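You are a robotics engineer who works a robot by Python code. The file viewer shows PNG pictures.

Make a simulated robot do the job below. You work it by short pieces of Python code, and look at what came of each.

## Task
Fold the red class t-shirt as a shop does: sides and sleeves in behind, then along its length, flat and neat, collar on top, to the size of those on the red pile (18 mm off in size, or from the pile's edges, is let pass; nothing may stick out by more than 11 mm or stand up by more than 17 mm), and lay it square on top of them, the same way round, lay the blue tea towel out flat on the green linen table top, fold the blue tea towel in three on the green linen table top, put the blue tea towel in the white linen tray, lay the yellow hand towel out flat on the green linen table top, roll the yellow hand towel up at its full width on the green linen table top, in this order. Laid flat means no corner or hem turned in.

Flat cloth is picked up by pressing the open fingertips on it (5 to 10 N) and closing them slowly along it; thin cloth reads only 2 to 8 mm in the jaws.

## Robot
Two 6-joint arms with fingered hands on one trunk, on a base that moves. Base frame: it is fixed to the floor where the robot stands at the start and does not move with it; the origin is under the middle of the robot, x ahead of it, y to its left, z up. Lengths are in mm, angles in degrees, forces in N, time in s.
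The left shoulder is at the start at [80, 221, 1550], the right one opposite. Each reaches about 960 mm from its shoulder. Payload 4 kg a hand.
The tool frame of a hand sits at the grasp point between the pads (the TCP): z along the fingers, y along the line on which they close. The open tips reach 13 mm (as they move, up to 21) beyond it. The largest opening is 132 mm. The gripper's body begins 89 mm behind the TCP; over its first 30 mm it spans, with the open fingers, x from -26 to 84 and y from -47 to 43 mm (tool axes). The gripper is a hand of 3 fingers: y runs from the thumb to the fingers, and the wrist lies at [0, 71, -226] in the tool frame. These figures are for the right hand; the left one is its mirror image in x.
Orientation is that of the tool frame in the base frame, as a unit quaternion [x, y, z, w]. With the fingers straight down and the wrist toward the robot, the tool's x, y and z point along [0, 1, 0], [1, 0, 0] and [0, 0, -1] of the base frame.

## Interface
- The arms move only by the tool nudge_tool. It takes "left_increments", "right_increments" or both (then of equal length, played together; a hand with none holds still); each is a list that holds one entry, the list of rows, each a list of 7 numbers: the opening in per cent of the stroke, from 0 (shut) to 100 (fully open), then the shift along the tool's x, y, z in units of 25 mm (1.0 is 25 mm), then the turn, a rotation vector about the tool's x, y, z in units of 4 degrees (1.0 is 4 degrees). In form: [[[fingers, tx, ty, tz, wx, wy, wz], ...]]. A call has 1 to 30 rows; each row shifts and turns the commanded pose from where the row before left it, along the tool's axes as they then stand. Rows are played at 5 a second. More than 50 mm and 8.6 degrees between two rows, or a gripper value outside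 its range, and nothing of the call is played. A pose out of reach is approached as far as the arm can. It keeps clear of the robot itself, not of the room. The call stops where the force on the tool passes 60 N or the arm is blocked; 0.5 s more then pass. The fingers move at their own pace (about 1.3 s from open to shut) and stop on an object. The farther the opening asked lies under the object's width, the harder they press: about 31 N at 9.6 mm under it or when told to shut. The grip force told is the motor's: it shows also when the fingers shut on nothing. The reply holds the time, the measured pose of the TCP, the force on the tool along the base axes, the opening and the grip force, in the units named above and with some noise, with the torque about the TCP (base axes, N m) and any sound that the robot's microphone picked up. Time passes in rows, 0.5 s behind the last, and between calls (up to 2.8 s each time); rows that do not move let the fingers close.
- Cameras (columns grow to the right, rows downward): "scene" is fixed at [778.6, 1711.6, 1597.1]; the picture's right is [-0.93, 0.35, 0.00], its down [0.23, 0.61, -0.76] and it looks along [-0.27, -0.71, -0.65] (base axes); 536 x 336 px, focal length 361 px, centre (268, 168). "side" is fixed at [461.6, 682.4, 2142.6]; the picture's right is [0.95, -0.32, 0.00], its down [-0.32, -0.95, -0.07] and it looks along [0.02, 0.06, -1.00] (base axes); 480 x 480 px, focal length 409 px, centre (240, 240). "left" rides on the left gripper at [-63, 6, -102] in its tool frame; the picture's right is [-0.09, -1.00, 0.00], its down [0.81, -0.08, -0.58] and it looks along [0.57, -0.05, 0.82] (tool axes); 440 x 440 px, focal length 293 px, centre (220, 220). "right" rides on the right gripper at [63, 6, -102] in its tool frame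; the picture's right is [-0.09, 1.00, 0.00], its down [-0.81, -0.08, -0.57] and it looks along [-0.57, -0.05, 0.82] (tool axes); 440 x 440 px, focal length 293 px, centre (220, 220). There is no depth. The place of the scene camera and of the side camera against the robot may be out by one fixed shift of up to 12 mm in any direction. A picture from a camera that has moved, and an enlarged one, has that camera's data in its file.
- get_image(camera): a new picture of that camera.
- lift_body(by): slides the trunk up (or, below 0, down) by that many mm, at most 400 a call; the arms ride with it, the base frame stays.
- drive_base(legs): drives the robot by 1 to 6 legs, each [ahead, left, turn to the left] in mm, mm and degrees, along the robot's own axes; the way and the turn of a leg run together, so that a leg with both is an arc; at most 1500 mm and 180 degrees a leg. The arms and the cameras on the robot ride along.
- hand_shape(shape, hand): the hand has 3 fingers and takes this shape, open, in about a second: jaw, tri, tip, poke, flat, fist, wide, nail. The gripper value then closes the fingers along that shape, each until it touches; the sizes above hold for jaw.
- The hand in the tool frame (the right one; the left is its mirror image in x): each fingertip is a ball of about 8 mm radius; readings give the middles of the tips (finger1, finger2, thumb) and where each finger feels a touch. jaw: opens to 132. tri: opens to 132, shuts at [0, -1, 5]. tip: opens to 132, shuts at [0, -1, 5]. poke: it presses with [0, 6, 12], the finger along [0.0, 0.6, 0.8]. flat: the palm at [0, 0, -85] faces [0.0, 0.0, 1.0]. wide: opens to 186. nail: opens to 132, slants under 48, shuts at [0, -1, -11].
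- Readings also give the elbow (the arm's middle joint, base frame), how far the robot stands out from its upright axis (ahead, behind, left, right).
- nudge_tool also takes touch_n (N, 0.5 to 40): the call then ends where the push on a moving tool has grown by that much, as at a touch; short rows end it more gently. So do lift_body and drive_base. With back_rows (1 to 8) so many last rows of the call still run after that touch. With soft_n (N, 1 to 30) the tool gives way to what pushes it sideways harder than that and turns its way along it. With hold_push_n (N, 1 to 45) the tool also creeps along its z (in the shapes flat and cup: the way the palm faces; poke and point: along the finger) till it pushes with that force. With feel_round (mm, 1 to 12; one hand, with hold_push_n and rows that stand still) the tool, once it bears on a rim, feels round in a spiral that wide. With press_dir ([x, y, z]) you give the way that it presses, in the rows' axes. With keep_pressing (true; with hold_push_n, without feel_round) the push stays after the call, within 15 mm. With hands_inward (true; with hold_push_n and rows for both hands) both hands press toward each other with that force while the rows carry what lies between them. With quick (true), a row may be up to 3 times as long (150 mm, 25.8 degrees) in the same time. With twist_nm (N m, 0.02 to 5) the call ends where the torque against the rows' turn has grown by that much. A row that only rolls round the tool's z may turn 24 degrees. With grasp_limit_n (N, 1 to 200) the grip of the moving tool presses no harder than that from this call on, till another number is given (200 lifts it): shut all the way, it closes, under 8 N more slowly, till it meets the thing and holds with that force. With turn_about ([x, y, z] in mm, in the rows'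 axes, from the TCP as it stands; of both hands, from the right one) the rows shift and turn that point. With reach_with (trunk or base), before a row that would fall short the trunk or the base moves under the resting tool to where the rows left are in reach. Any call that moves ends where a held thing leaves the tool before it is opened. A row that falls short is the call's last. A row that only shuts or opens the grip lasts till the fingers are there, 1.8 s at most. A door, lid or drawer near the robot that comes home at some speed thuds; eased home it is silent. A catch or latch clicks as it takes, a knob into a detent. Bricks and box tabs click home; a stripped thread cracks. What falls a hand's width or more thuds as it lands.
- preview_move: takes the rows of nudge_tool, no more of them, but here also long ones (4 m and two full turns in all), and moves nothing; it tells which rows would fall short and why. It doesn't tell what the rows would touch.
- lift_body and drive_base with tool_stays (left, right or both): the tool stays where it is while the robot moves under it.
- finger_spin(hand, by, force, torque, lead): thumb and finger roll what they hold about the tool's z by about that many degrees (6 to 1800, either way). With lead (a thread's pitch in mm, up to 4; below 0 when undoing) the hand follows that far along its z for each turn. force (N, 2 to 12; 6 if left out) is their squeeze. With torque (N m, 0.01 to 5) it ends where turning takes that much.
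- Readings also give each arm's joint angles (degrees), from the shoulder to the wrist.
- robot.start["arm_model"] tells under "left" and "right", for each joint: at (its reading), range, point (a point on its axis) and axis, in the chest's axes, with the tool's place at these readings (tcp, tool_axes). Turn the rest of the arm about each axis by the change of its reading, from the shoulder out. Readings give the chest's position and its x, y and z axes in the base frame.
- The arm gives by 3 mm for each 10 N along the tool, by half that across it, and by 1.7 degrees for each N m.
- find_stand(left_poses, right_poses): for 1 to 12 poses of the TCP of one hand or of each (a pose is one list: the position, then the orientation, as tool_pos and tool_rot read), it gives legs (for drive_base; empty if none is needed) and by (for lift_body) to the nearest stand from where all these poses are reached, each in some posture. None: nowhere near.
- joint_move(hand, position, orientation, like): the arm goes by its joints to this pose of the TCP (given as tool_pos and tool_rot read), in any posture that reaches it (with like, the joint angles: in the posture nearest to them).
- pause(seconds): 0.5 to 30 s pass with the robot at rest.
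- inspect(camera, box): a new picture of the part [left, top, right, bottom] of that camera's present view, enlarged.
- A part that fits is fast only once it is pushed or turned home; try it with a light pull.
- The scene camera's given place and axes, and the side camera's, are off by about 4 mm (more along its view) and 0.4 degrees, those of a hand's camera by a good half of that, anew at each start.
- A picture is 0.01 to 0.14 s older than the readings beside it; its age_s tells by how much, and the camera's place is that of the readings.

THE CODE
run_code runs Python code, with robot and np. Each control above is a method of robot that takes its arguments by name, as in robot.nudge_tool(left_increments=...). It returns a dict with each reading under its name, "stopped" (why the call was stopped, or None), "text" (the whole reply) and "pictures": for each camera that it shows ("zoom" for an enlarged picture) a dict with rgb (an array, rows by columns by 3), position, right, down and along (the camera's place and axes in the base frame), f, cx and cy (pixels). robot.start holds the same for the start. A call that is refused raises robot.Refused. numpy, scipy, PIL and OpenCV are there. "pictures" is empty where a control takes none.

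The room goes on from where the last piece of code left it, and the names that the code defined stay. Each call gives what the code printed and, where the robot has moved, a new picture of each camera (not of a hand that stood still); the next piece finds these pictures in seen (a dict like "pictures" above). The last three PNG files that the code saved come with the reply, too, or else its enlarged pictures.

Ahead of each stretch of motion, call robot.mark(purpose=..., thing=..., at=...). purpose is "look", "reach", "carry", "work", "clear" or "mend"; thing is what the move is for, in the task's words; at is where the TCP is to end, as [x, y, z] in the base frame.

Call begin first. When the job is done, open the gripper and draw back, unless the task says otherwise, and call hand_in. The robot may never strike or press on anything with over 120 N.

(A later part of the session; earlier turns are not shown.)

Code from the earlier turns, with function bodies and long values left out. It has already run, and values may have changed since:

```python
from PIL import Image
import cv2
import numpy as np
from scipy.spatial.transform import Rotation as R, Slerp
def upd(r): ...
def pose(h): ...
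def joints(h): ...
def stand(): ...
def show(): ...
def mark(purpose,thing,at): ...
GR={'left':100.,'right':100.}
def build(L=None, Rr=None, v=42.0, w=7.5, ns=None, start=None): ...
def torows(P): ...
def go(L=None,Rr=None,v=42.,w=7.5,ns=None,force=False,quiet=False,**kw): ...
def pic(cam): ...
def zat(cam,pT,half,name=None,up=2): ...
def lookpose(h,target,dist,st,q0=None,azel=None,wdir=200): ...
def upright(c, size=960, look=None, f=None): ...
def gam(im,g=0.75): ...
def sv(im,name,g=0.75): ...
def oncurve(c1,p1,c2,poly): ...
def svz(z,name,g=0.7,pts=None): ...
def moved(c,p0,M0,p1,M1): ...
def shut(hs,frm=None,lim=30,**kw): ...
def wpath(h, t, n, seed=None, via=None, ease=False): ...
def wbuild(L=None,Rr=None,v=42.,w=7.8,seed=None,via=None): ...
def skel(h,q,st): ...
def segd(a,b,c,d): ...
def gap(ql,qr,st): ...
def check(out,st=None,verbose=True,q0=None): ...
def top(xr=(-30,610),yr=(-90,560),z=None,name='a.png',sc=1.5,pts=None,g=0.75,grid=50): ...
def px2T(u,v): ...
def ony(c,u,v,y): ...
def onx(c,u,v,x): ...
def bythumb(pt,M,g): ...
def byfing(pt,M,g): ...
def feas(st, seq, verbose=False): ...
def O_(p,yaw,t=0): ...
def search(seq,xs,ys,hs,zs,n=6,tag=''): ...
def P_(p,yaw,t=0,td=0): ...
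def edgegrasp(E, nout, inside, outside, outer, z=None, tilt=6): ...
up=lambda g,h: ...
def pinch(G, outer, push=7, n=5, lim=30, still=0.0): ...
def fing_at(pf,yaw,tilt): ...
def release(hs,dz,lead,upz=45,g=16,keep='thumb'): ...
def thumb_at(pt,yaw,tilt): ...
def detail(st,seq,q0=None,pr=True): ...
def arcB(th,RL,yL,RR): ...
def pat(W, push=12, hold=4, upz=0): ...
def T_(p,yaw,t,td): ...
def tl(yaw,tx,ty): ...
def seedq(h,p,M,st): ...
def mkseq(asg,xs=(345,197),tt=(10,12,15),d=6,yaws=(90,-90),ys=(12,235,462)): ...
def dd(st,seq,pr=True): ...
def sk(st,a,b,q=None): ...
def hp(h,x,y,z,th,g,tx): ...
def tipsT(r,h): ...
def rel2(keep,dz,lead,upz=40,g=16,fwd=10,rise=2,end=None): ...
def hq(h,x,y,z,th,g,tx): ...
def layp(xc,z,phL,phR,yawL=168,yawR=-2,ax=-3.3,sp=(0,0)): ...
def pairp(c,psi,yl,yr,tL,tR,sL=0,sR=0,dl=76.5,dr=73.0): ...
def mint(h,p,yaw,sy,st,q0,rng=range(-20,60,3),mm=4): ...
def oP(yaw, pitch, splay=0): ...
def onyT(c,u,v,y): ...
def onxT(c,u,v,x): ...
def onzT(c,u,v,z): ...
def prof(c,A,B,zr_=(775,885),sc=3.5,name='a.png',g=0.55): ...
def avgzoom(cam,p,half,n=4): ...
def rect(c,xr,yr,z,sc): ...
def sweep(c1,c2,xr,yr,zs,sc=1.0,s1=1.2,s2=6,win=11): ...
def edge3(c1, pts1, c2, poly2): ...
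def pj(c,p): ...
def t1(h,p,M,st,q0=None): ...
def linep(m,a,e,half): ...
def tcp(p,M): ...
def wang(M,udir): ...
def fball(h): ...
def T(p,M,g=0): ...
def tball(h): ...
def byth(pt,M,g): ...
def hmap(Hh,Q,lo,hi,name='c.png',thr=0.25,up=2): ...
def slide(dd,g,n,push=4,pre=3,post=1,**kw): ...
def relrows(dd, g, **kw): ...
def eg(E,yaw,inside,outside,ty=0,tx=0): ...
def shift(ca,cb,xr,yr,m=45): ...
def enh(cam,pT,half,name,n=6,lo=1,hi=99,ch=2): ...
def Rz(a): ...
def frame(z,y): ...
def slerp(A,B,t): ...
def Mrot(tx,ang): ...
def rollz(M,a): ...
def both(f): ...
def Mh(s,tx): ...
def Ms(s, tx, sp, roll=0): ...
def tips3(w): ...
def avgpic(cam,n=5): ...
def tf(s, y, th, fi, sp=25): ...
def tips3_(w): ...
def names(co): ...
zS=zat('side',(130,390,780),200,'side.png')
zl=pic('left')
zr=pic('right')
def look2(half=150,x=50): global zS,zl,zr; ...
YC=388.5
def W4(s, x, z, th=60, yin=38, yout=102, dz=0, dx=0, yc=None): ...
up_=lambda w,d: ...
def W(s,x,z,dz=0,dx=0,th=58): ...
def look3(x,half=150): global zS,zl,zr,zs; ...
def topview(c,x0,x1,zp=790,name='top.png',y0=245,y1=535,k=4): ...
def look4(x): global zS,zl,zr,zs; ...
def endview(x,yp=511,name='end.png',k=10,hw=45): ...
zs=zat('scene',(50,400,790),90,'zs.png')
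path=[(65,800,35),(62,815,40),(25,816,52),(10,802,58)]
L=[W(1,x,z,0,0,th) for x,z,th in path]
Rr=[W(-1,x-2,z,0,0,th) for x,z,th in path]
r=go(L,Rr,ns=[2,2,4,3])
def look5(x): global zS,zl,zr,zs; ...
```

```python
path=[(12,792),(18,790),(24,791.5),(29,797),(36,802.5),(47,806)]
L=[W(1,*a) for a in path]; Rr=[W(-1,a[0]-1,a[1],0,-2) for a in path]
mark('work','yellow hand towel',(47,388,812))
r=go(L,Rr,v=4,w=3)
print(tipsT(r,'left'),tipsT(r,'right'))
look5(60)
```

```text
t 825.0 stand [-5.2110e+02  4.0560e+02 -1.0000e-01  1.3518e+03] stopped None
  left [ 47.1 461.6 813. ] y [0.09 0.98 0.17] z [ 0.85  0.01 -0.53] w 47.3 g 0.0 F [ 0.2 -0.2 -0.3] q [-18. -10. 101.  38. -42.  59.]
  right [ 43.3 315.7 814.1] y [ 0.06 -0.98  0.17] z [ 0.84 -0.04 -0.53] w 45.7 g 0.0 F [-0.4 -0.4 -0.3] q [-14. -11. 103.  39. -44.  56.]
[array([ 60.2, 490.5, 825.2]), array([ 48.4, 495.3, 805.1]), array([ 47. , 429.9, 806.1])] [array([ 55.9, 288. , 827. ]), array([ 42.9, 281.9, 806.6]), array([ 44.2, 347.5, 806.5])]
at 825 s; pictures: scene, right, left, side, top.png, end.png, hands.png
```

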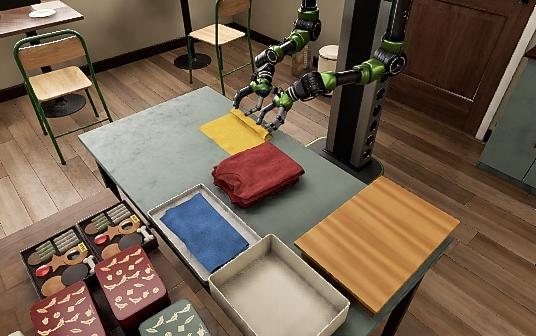

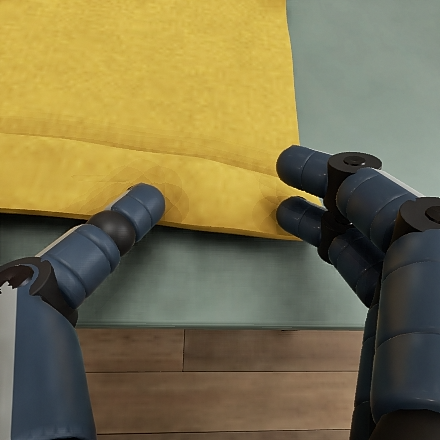

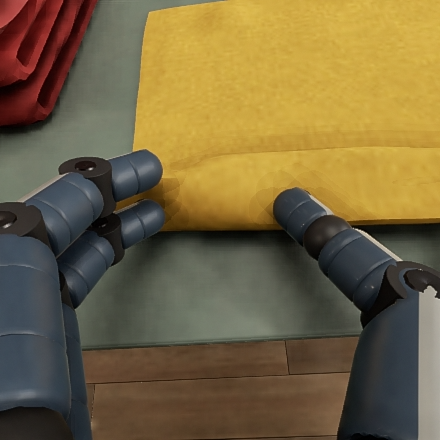

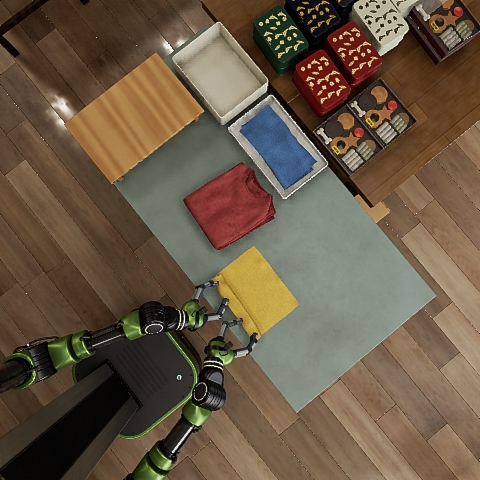

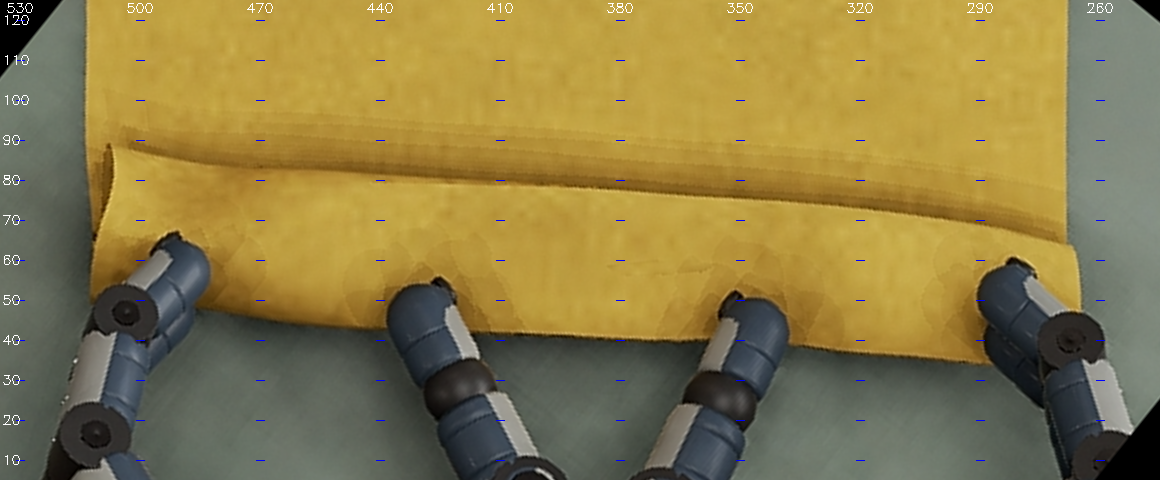

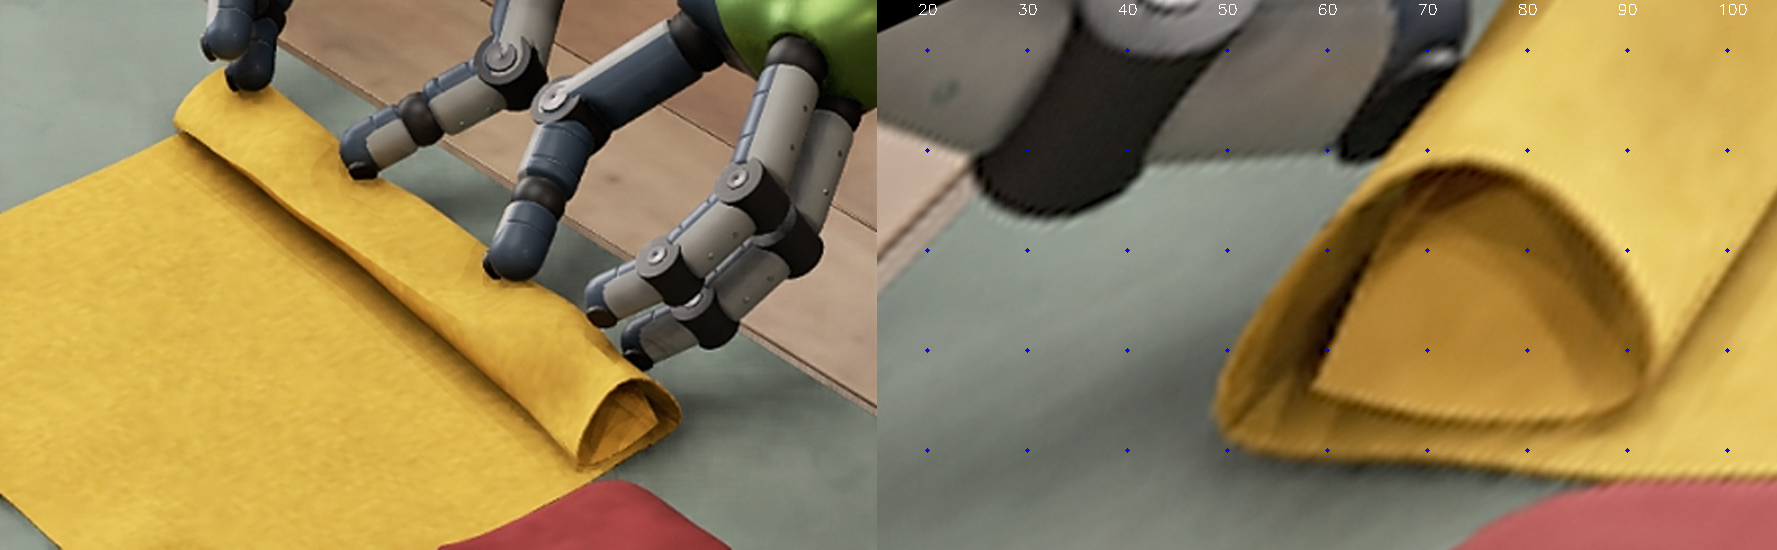

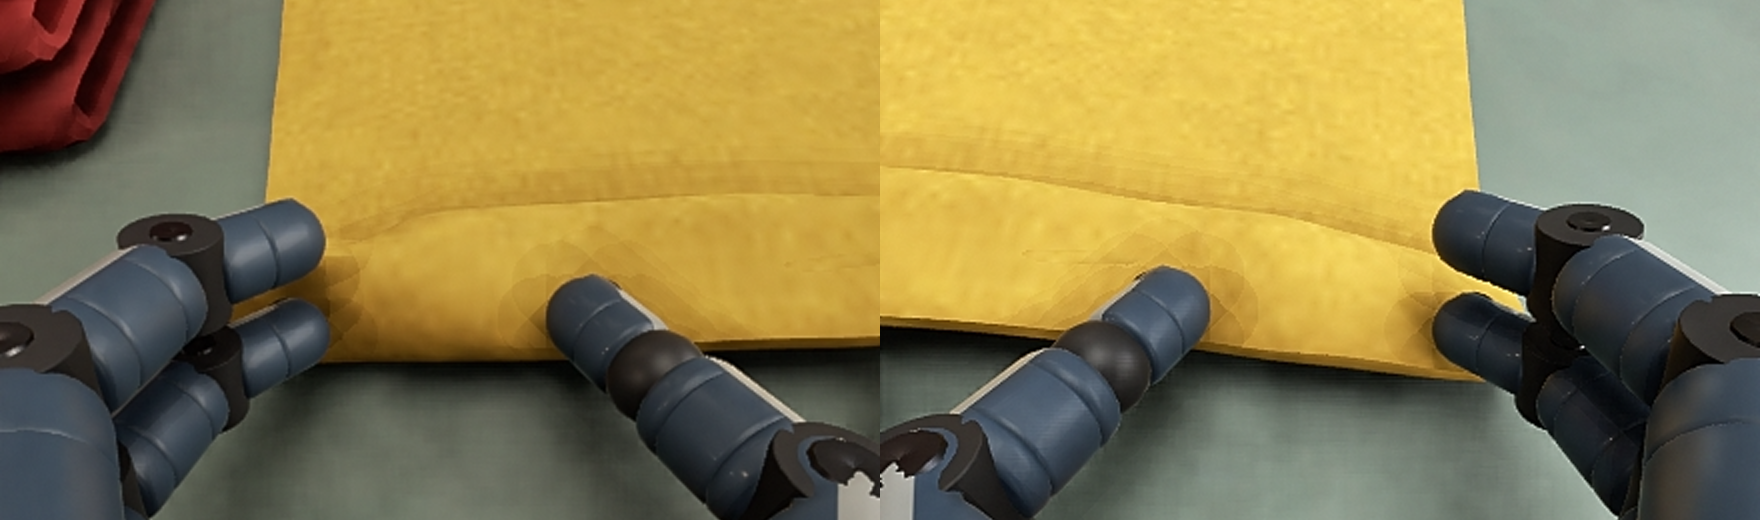

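```python
L=[W(1,*a) for a in [(54,805,3),(64,804.5,4),(74,803.5,4)]]
Rr=[W(-1,*a) for a in [(56,804.5,0),(69,804,0),(81,802.5,0)]]
mark('work','yellow hand towel',(78,388,810))
r=go(L,Rr,v=4,w=3)
print(tipsT(r,'left'),tipsT(r,'right'))
look5(70)
```

```text
t 827.9 stand [-5.2110e+02  4.0560e+02 -1.0000e-01  1.3518e+03] stopped None
  left [ 74.5 457.7 812.1] y [0.08 0.97 0.24] z [ 0.85  0.06 -0.53] w 46.7 g 0.1 F [-0.1 -0.2 -0.4] q [-19.  -5.  97.  32. -43.  62.]
  right [ 80.  320.4 810.6] y [ 0.08 -0.98  0.17] z [ 0.85 -0.02 -0.53] w 45.7 g 0.1 F [0.5 0.7 0.6] q [-12.  -6.  97.  42. -46.  53.]
[array([ 87.4, 485.8, 826.3]), array([ 75.6, 491.8, 806.6]), array([ 74.7, 426.6, 803. ])] [array([ 93.3, 293. , 823.7]), array([ 80.5, 286.5, 803.2]), array([ 80.2, 352.2, 802.8])]
at 828 s; pictures: scene, right, left, side, top.png, end.png, hands.png
```

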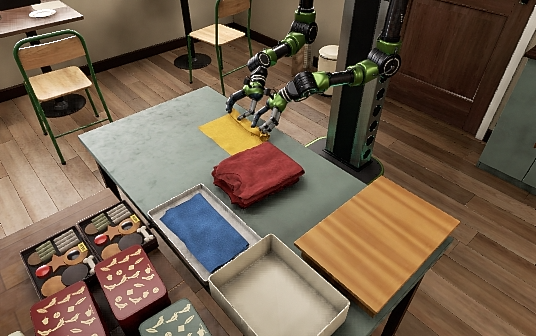

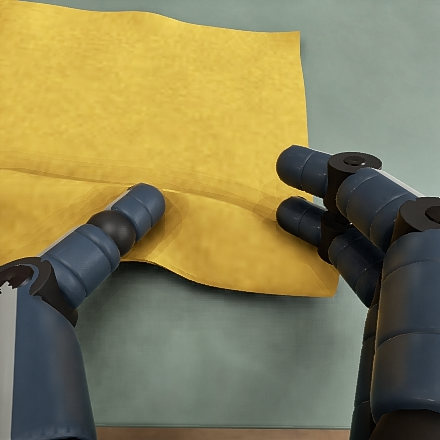

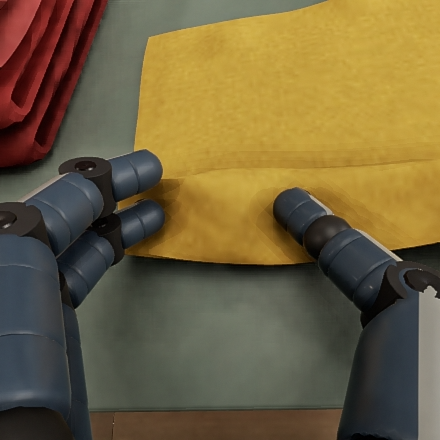

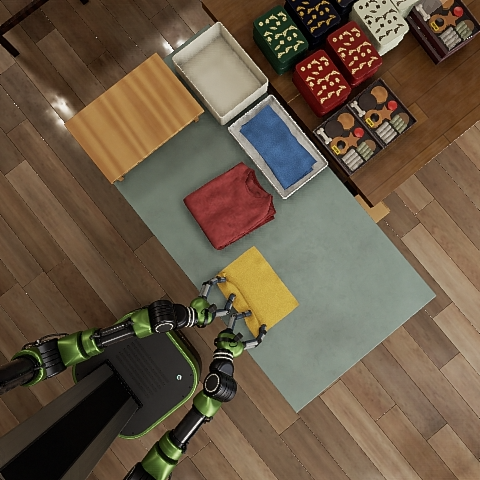

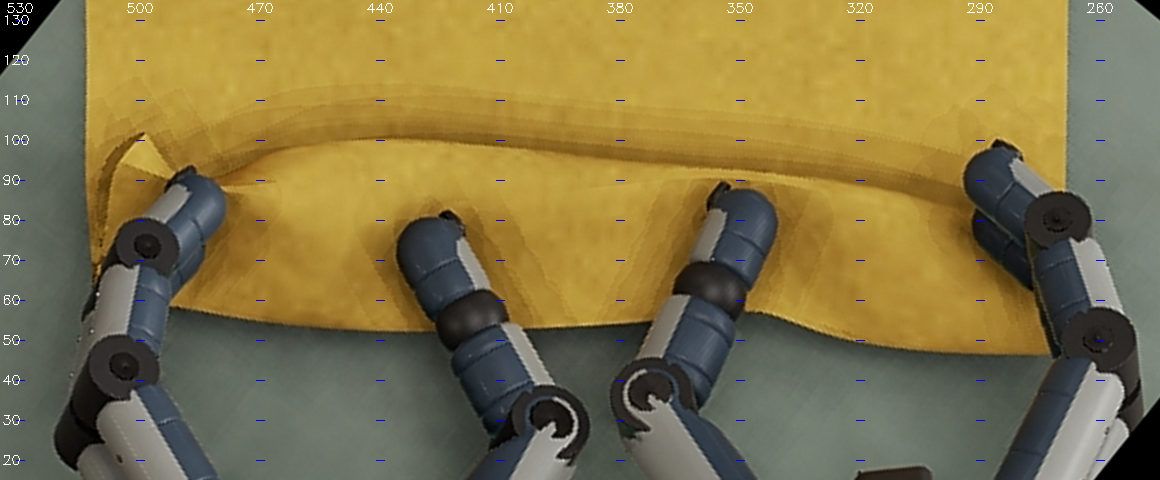

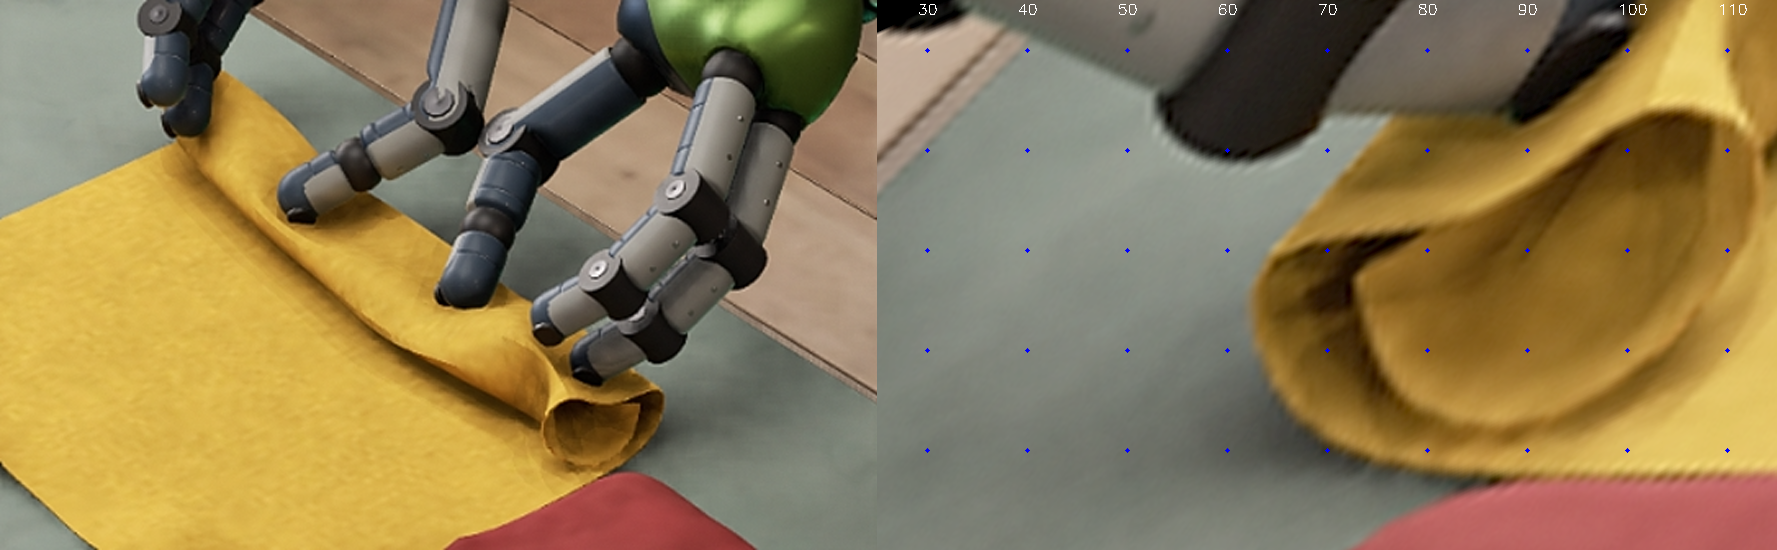

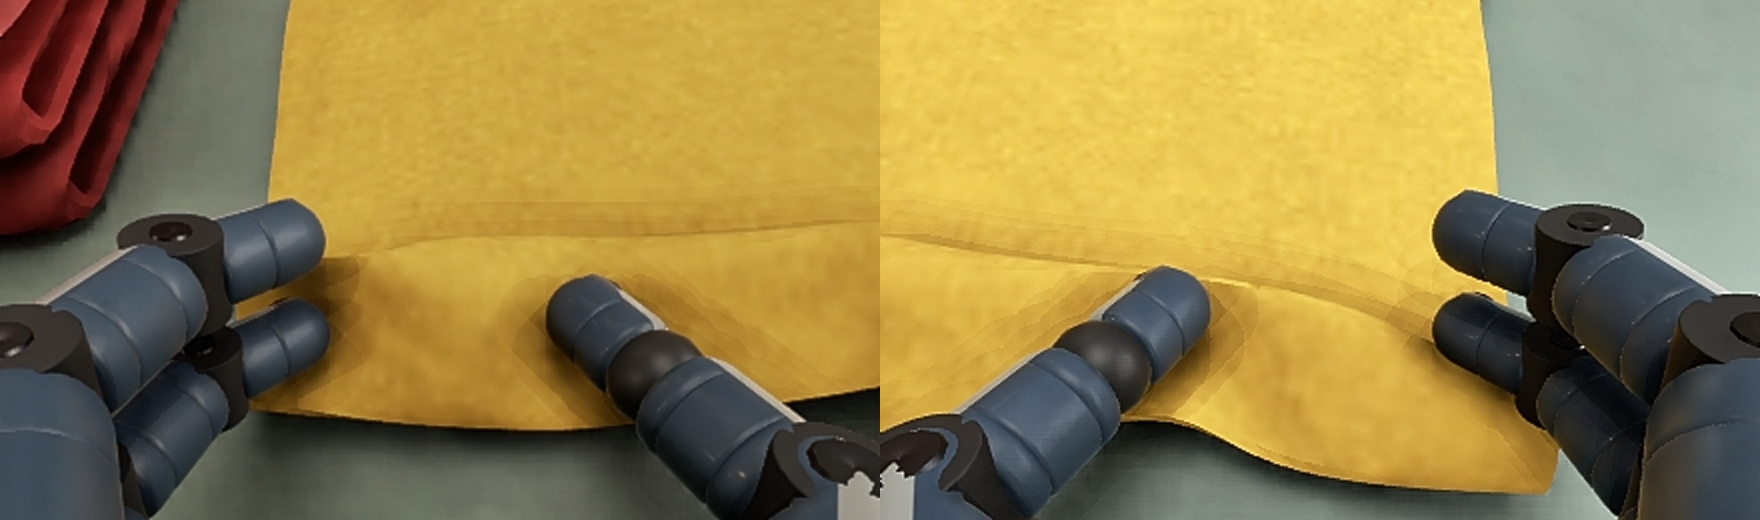

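```python
L=[W(1,*a) for a in [(74,820,2),(45,819,0),(32,803,0)]]
Rr=[W(-1,*a) for a in [(78,820,0),(45,819,0),(30,803,0)]]
mark('reach','yellow hand towel',(31,388,810))
r=go(L,Rr,ns=[3,3,3])
print(tipsT(r,'left'),tipsT(r,'right'))
look5(70)
```

```text
t 830.5 stand [-5.2110e+02  4.0560e+02 -1.0000e-01  1.3518e+03] stopped None
  left [ 30.  457.7 810.7] y [0.09 0.98 0.17] z [ 0.85  0.02 -0.53] w 46.7 g 0.1 F [-0.4 -0.   0.4] q [-19. -12. 102.  36. -40.  60.]
  right [ 31.4 314.5 810.7] y [ 0.09 -0.98  0.17] z [ 0.85 -0.01 -0.53] w 45.7 g 0.0 F [-0.3 -1.   0.2] q [-13. -13. 103.  43. -45.  52.]
[array([ 42.9, 486.7, 823.1]), array([ 31.2, 491.4, 802.9]), array([ 30.2, 426. , 803.7])] [array([ 44.8, 287.2, 823.7]), array([ 32.2, 280.7, 803.1]), array([ 31.4, 346.3, 803.1])]
at 830 s; pictures: scene, right, left, side, top.png, end.png, hands.png
```

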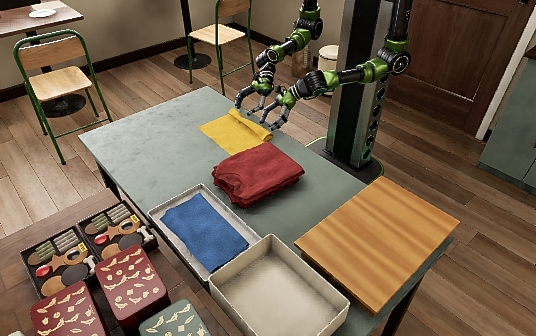

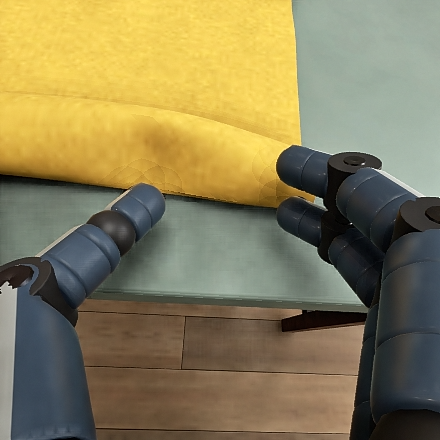

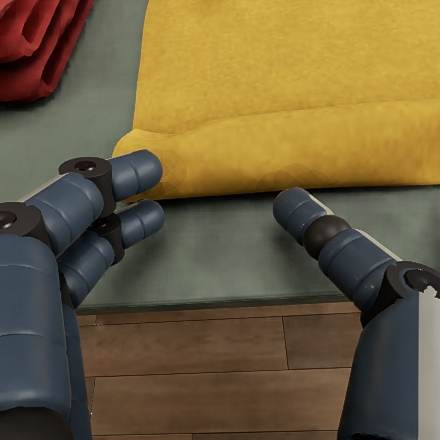

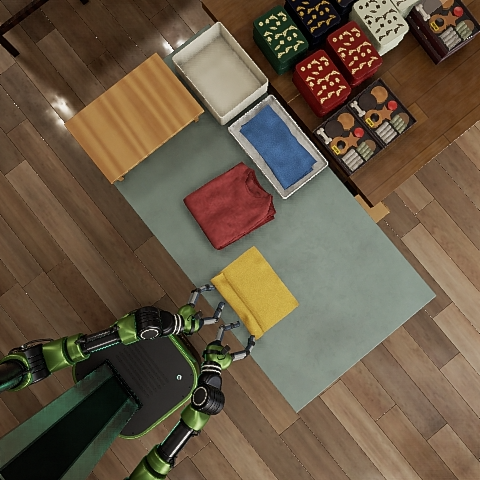

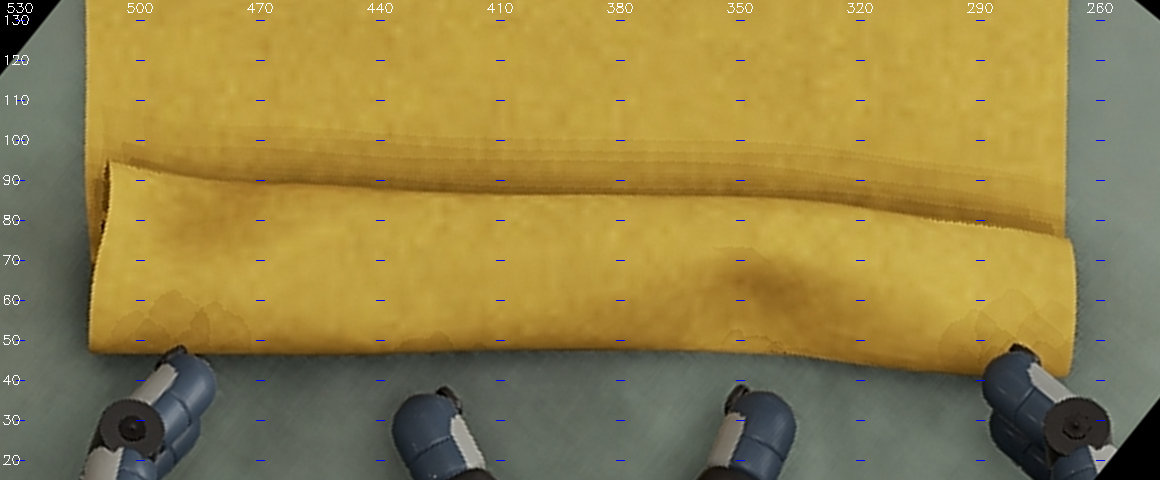

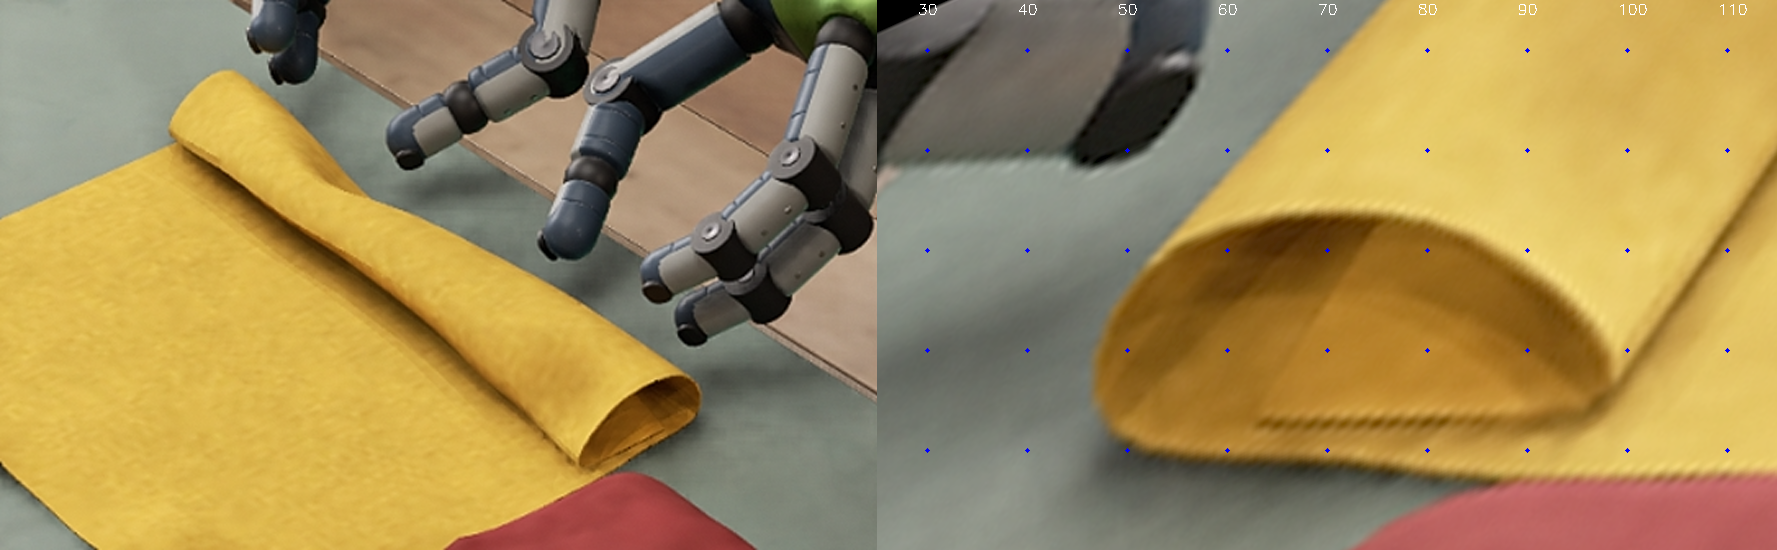

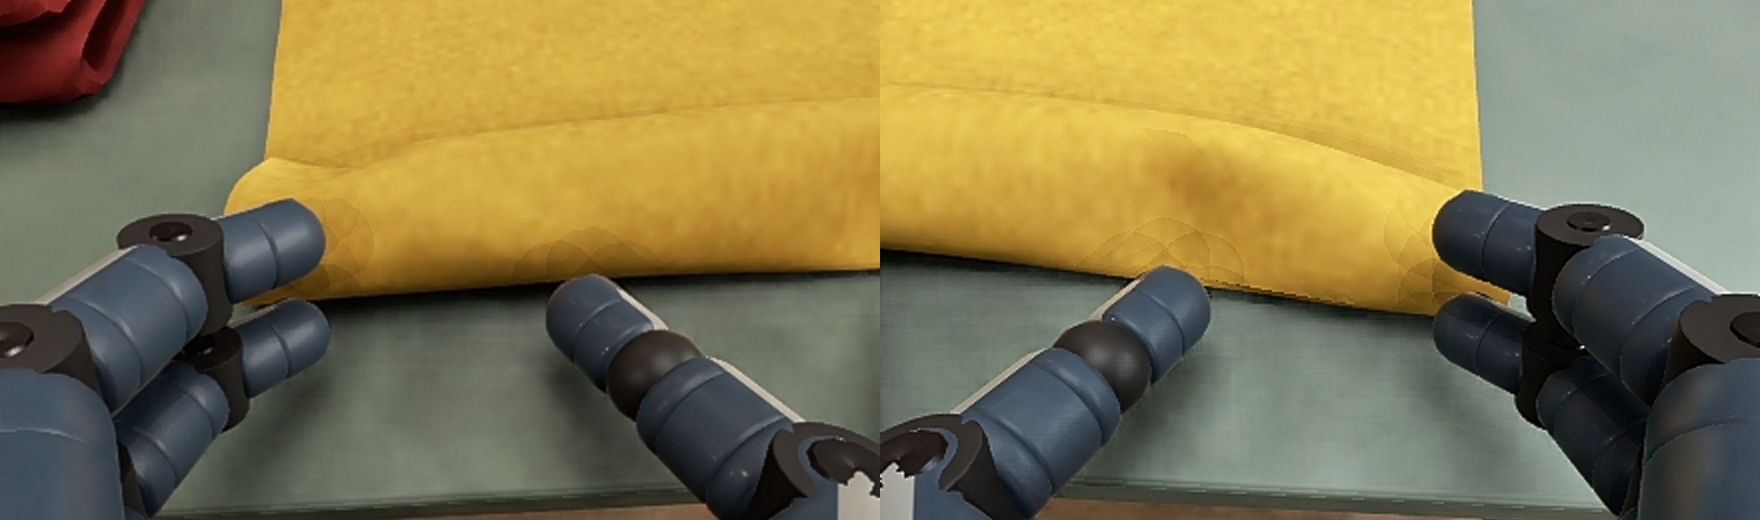

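```python
st=stand()
for th in (72,78,82):
    q={'left':joints('left'),'right':joints('right')}; o=[]
    for x,z in ((60,812),(130,805),(200,800),(300,800)):
        a,gp,q=sk(st,W(1,x,z,th=th),W(-1,x,z,th=th),q); o.append((a[0][1],a[0][2],a[0][3],a[1][3]))
    print(th,o)
z1=zat('side',(-130,420,860),190,'side.png')
z2=zat('scene',(-130,450,880),170,'zs.png')
p,M=pose('left'); wc=p+M@np.array([0,71,-226]); print(wc,pj(z1,wc),pj(z2,wc))
```

```text
72 [(0, 52, [-19, -11, 95, 54, -26, 34], [-14, -12, 96, 59, -30, 28]), (0, 64, [-15, -1, 83, 59, -29, 28], [-11, -2, 84, 62, -32, 24]), (0, 66, [-13, 11, 68, 66, -29, 19], [-9, 10, 70, 67, -33, 17]), (0, 33, [-10, 32, 35, 88, -29, -6], [-8, 31, 37, 85, -32, -4])]
78 [(0, 55, [-19, -11, 91, 71, -21, 14], [-14, -13, 92, 74, -26, 9]), (0, 65, [-16, -1, 79, 76, -24, 8], [-12, -2, 80, 76, -28, 6]), (0, 62, [-13, 11, 64, 83, -26, -1], [-10, 10, 66, 82, -30, -1]), (0, 24, [-11, 35, 26, 109, -30, -31], [-8, 33, 29, 104, -32, -27])]
82 [(0, 55, [-20, -11, 88, 87, -19, -5], [-14, -12, 89, 87, -24, -6]), (0, 65, [-16, -1, 76, 90, -23, -9], [-12, -2, 77, 88, -27, -8]), (0, 59, [-13, 11, 61, 97, -26, -17], [-10, 10, 62, 94, -29, -15]), (2, 10, [-11, 40, 12, 126, -35, -51], [-8, 39, 15, 121, -37, -48])]
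[-156.17152208  523.51042808  941.53106053] [228.13259613 345.41219301] [691.55582348 262.29501665]
at 830 s; pictures: side.png, zs.png
```

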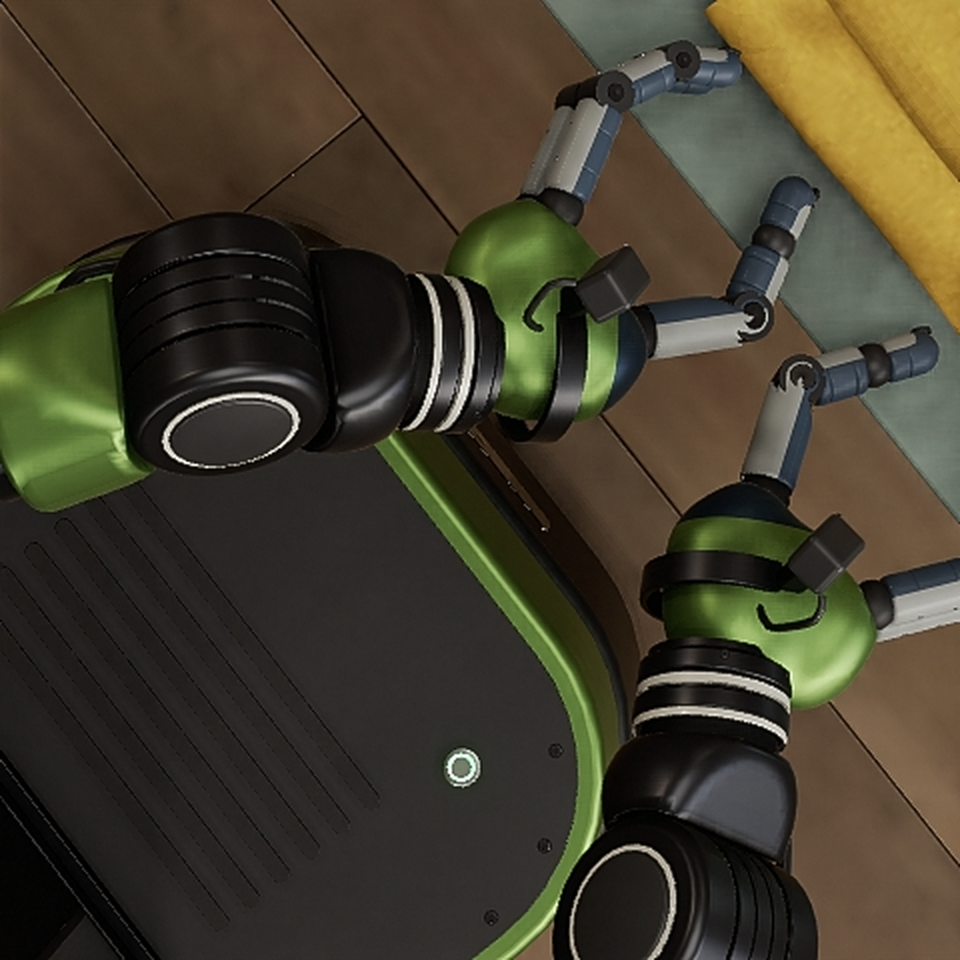

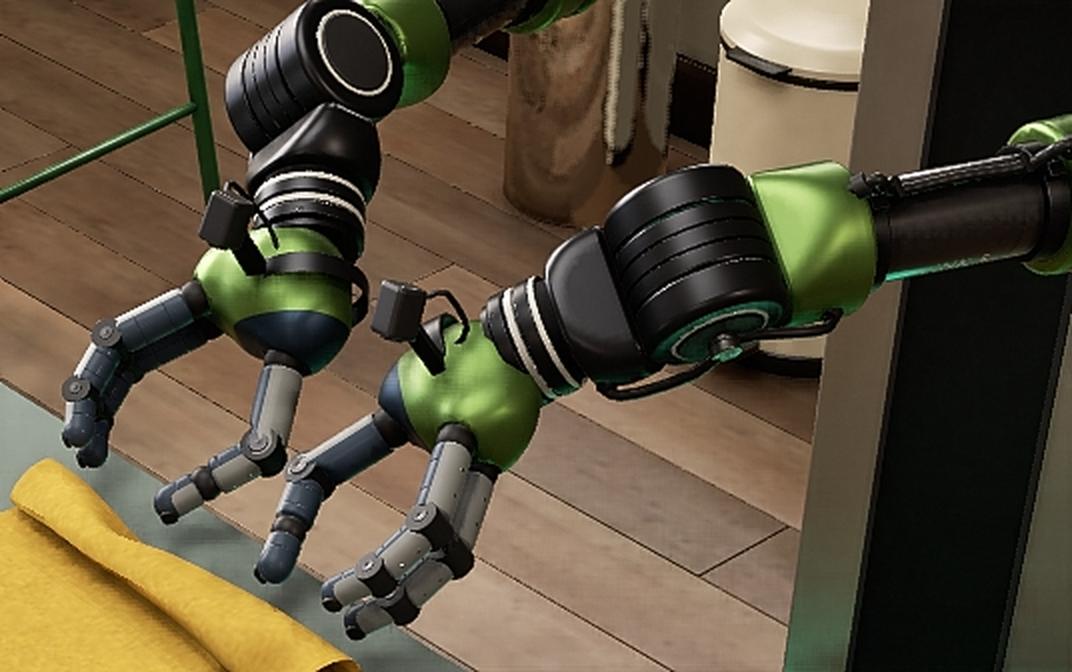

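```python
L=[W(1,36,818,th=66),W(1,58,826,th=77)]; Rr=[W(-1,34,818,th=66),W(-1,54,826,th=77)]
mark('reach','yellow hand towel',(56,388,834))
r=go(L,Rr,ns=[2,3],quiet=True)
r=upd(robot.hand_shape(shape='flat',hand='left')); r=upd(robot.hand_shape(shape='flat',hand='right')); show()
print(r['left_fingertips'],r['right_fingertips'],r['left_gripper_width'])
z1=zat('side',(20,390,820),150,'side.png')
z2=zat('scene',(20,440,820),110,'zs.png')
```

```text
t 834.0 stand [-5.2110e+02  4.0560e+02 -1.0000e-01  1.3518e+03] stopped None
  left [ 55.9 460.8 833.6] y [0.03 0.98 0.19] z [ 0.97  0.01 -0.23] w 0.0 g 0.1 F [0.  0.1 0.3] q [-19. -12.  95.  62. -23.  23.]
  right [ 50.2 318.  831.4] y [ 0.03 -0.98  0.19] z [ 0.98 -0.01 -0.22] w 0.0 g 0.0 F [-0.3  0.2 -0.4] q [-14. -14.  96.  68. -28.  16.]
[[-12.0, 26.3, 15.8], [11.4, 25.5, 15.6], [0.0, 24.2, 1.2]] [[11.4, 22.1, 16.3], [-12.2, 23.6, 16.2], [-0.1, 22.3, 2.0]] 0.0
at 834 s; pictures: scene, right, left, side, side.png, zs.png
```

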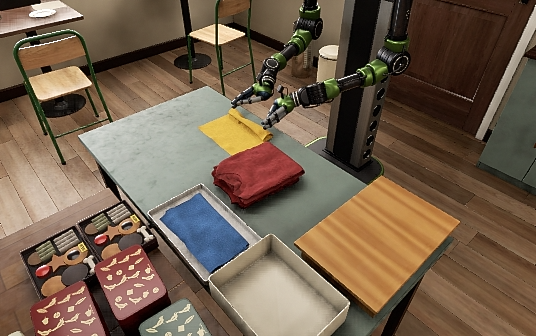

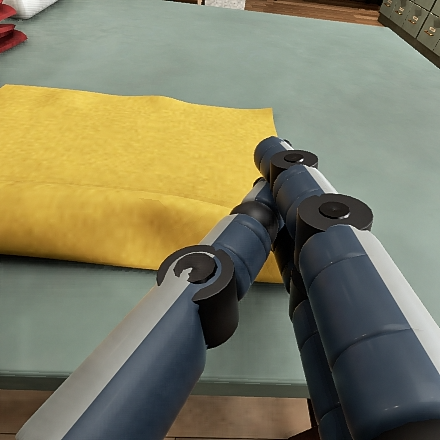

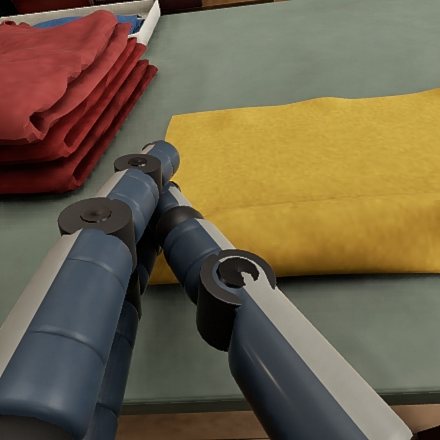

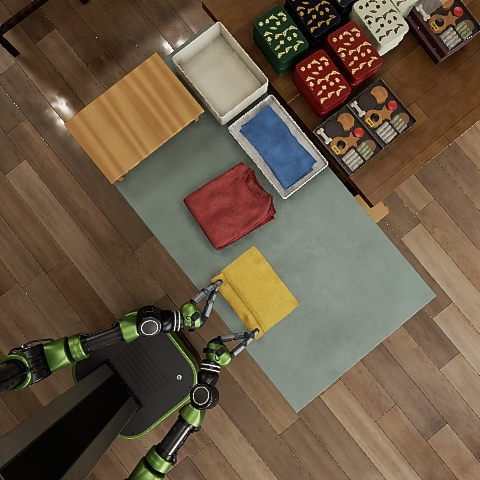

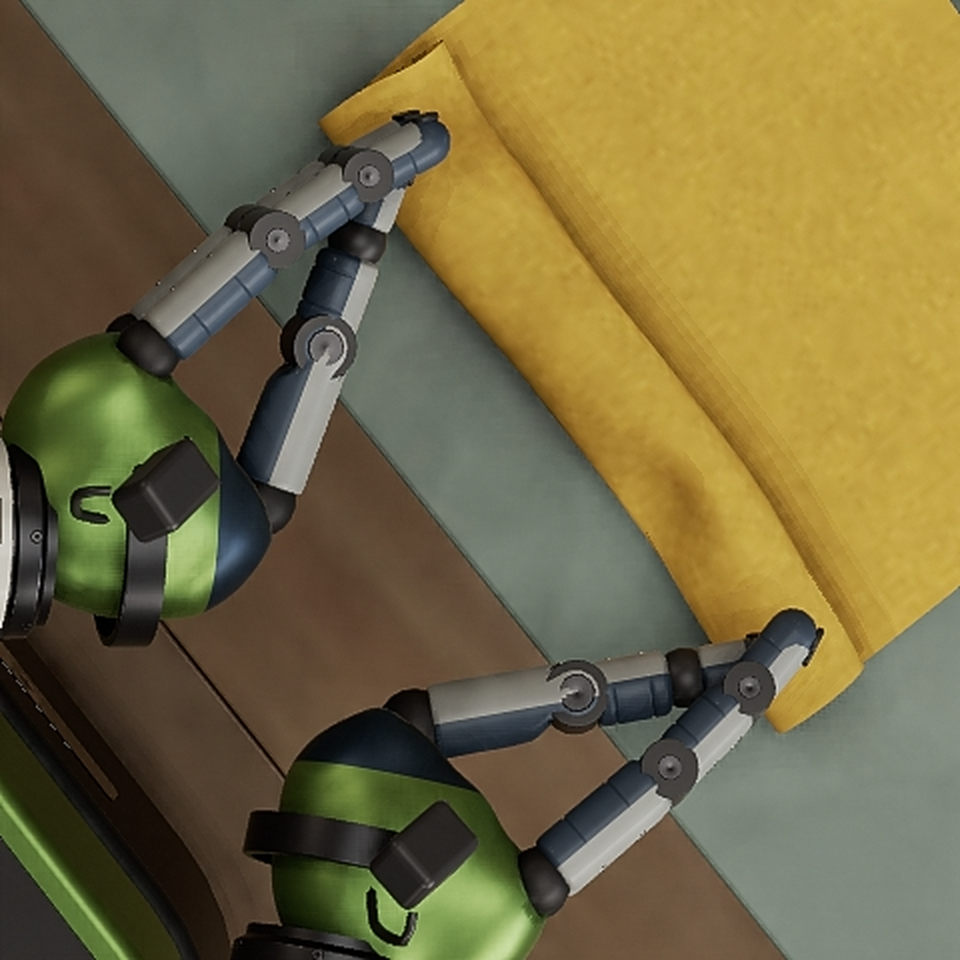

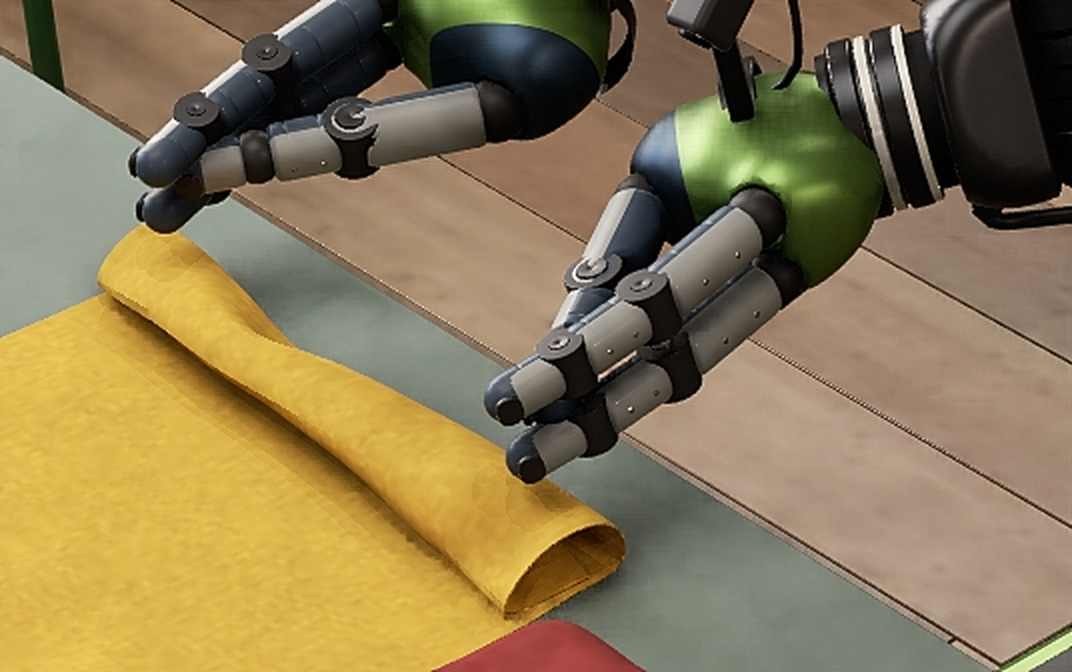

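```python
from scipy.optimize import brentq
def MR(s,psi=21,beta=10,dth=1.):
    A=np.array([12*s,24,16.]);B=np.array([12*s,36,-88.]);C=np.array([0,-9,-41.])
    d=np.array([-np.cos(np.radians(psi))*np.cos(np.radians(beta)),s*np.sin(np.radians(psi))*np.cos(np.radians(beta)),np.sin(np.radians(beta))])
    def mk(rho): return R.from_rotvec(d*np.radians(rho)).as_matrix()@frame(d,[0,s,0])@frame(B-A,[0,1,0]).T
    def f_(rho):
        c=mk(rho)@(C-A); return c[2]-d[2]*c[0]/d[0]-dth
    rho=brentq(f_,-40,40); return mk(rho),d
def WR(s,xt,zt,yt=62,psi=21,beta=10,dth=1.):
    M,d=MR(s,psi,beta,dth); return (np.array([xt,YC+s*yt,zt])-M@np.array([12*s,24,16.]),M,100)
for s in (1,-1):
    p,M,_=WR(s,200,797)
    for n,v_ in dict(tip=(12*s,24,16),base=(12*s,36,-88),thK=(0,-9,-41),thB=(0,-36,-86),palm=(0,0,-113),flange=(0,25,-160),wrist=(0,71,-226),cam=(-63*s,6,-102)).items(): print(s,n,(p+M@np.array(v_,float)).round(0),end='; ')
    print()
def railpath(s,X0,a_list,zu=798,c0=4,beta=10,**kw):
    o=[]
    for a in a_list:
        c=c0+a; o.append(WR(s,X0+a+c,zu+8+2.5*c/60-c*np.tan(np.radians(beta))/np.cos(np.radians(kw.get('psi',21))),beta=beta,**kw))
    return o
GR['left']=GR['right']=100
L=[WR(1,70,820)]+railpath(1,68,[0,20,40,60]); Rr=[WR(-1,66,820)]+railpath(-1,64,[0,20,40,60])
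out=build(L,Rr,v=8,w=5); print(check(out))
```

```text
1 tip [200. 450. 797.]; 1 base [104. 487. 815.]; 1 thK [137. 431. 810.]; 1 thB [ 87. 417. 811.]; 1 palm [ 71. 457. 823.]; 1 flange [ 33. 492. 835.]; 1 wrist [-18. 551. 855.]; 1 cam [ 88. 444. 883.]; 
-1 tip [200. 326. 797.]; -1 base [104. 290. 815.]; -1 thK [137. 346. 810.]; -1 thB [ 87. 360. 811.]; -1 palm [ 71. 320. 823.]; -1 flange [ 33. 285. 835.]; -1 wrist [-18. 226. 855.]; -1 cam [ 88. 333. 883.]; 
left rows 25 err (0, 0) margin (52, 0, [-19.0, -12.0, 95.0, 63.0, -24.0, 23.0]) jump 7 qend [-10.  10.  63.  86. -43. -13.]
right rows 25 err (0, 0) margin (51, 0, [-15.0, -14.0, 96.0, 68.0, -27.0, 16.0]) jump 6 qend [ -6.   9.  65.  85. -47. -13.]
gap (12, 3, 3, 5)
False
at 834 s; pictures: none, as the robot has not moved
```

```python
L=[WR(1,70,818)]+railpath(1,68,[0,15,30]); Rr=[WR(-1,66,818)]+railpath(-1,63,[0,16,32])
out=build(L,Rr,ns=[4,3,4,4])
pv=robot.preview_move(**{h+'_increments':[torows(h,out[h])] for h in out}) if False else None
mark('work','yellow hand towel',L[-1][0]*[1,0,1]+[0,388,0])
r=go(L,Rr,ns=[4,3,4,4],force=True)
print(tipsT(r,'left'),tipsT(r,'right'))
look5(95)
```

```text
t 837.7 stand [-5.2110e+02  4.0560e+02 -1.0000e-01  1.3518e+03] stopped None
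  left [111.5 428.7 810. ] y [0.27 0.94 0.22] z [ 0.96 -0.24 -0.14] w 0.0 g 0.0 F [-1.6 -0.9 -1.6] q [-12.  -0.  76.  84. -41.  -9.]
  right [109.1 347.  810.6] y [ 0.28 -0.93  0.22] z [ 0.96  0.25 -0.15] w 0.0 g 0.1 F [-0.2 -0.   0.5] q [ -7.  -1.  78.  81. -47.  -8.]
[array([134.7, 446.6, 825.1]), array([132.9, 452.6, 800.8]), array([119.2, 451.1, 815.2])] [array([132.3, 333.3, 824.8]), array([129.7, 327.1, 801.7]), array([117.4, 329. , 814.7])]
at 838 s; pictures: scene, right, left, side, top.png, end.png, hands.png
```

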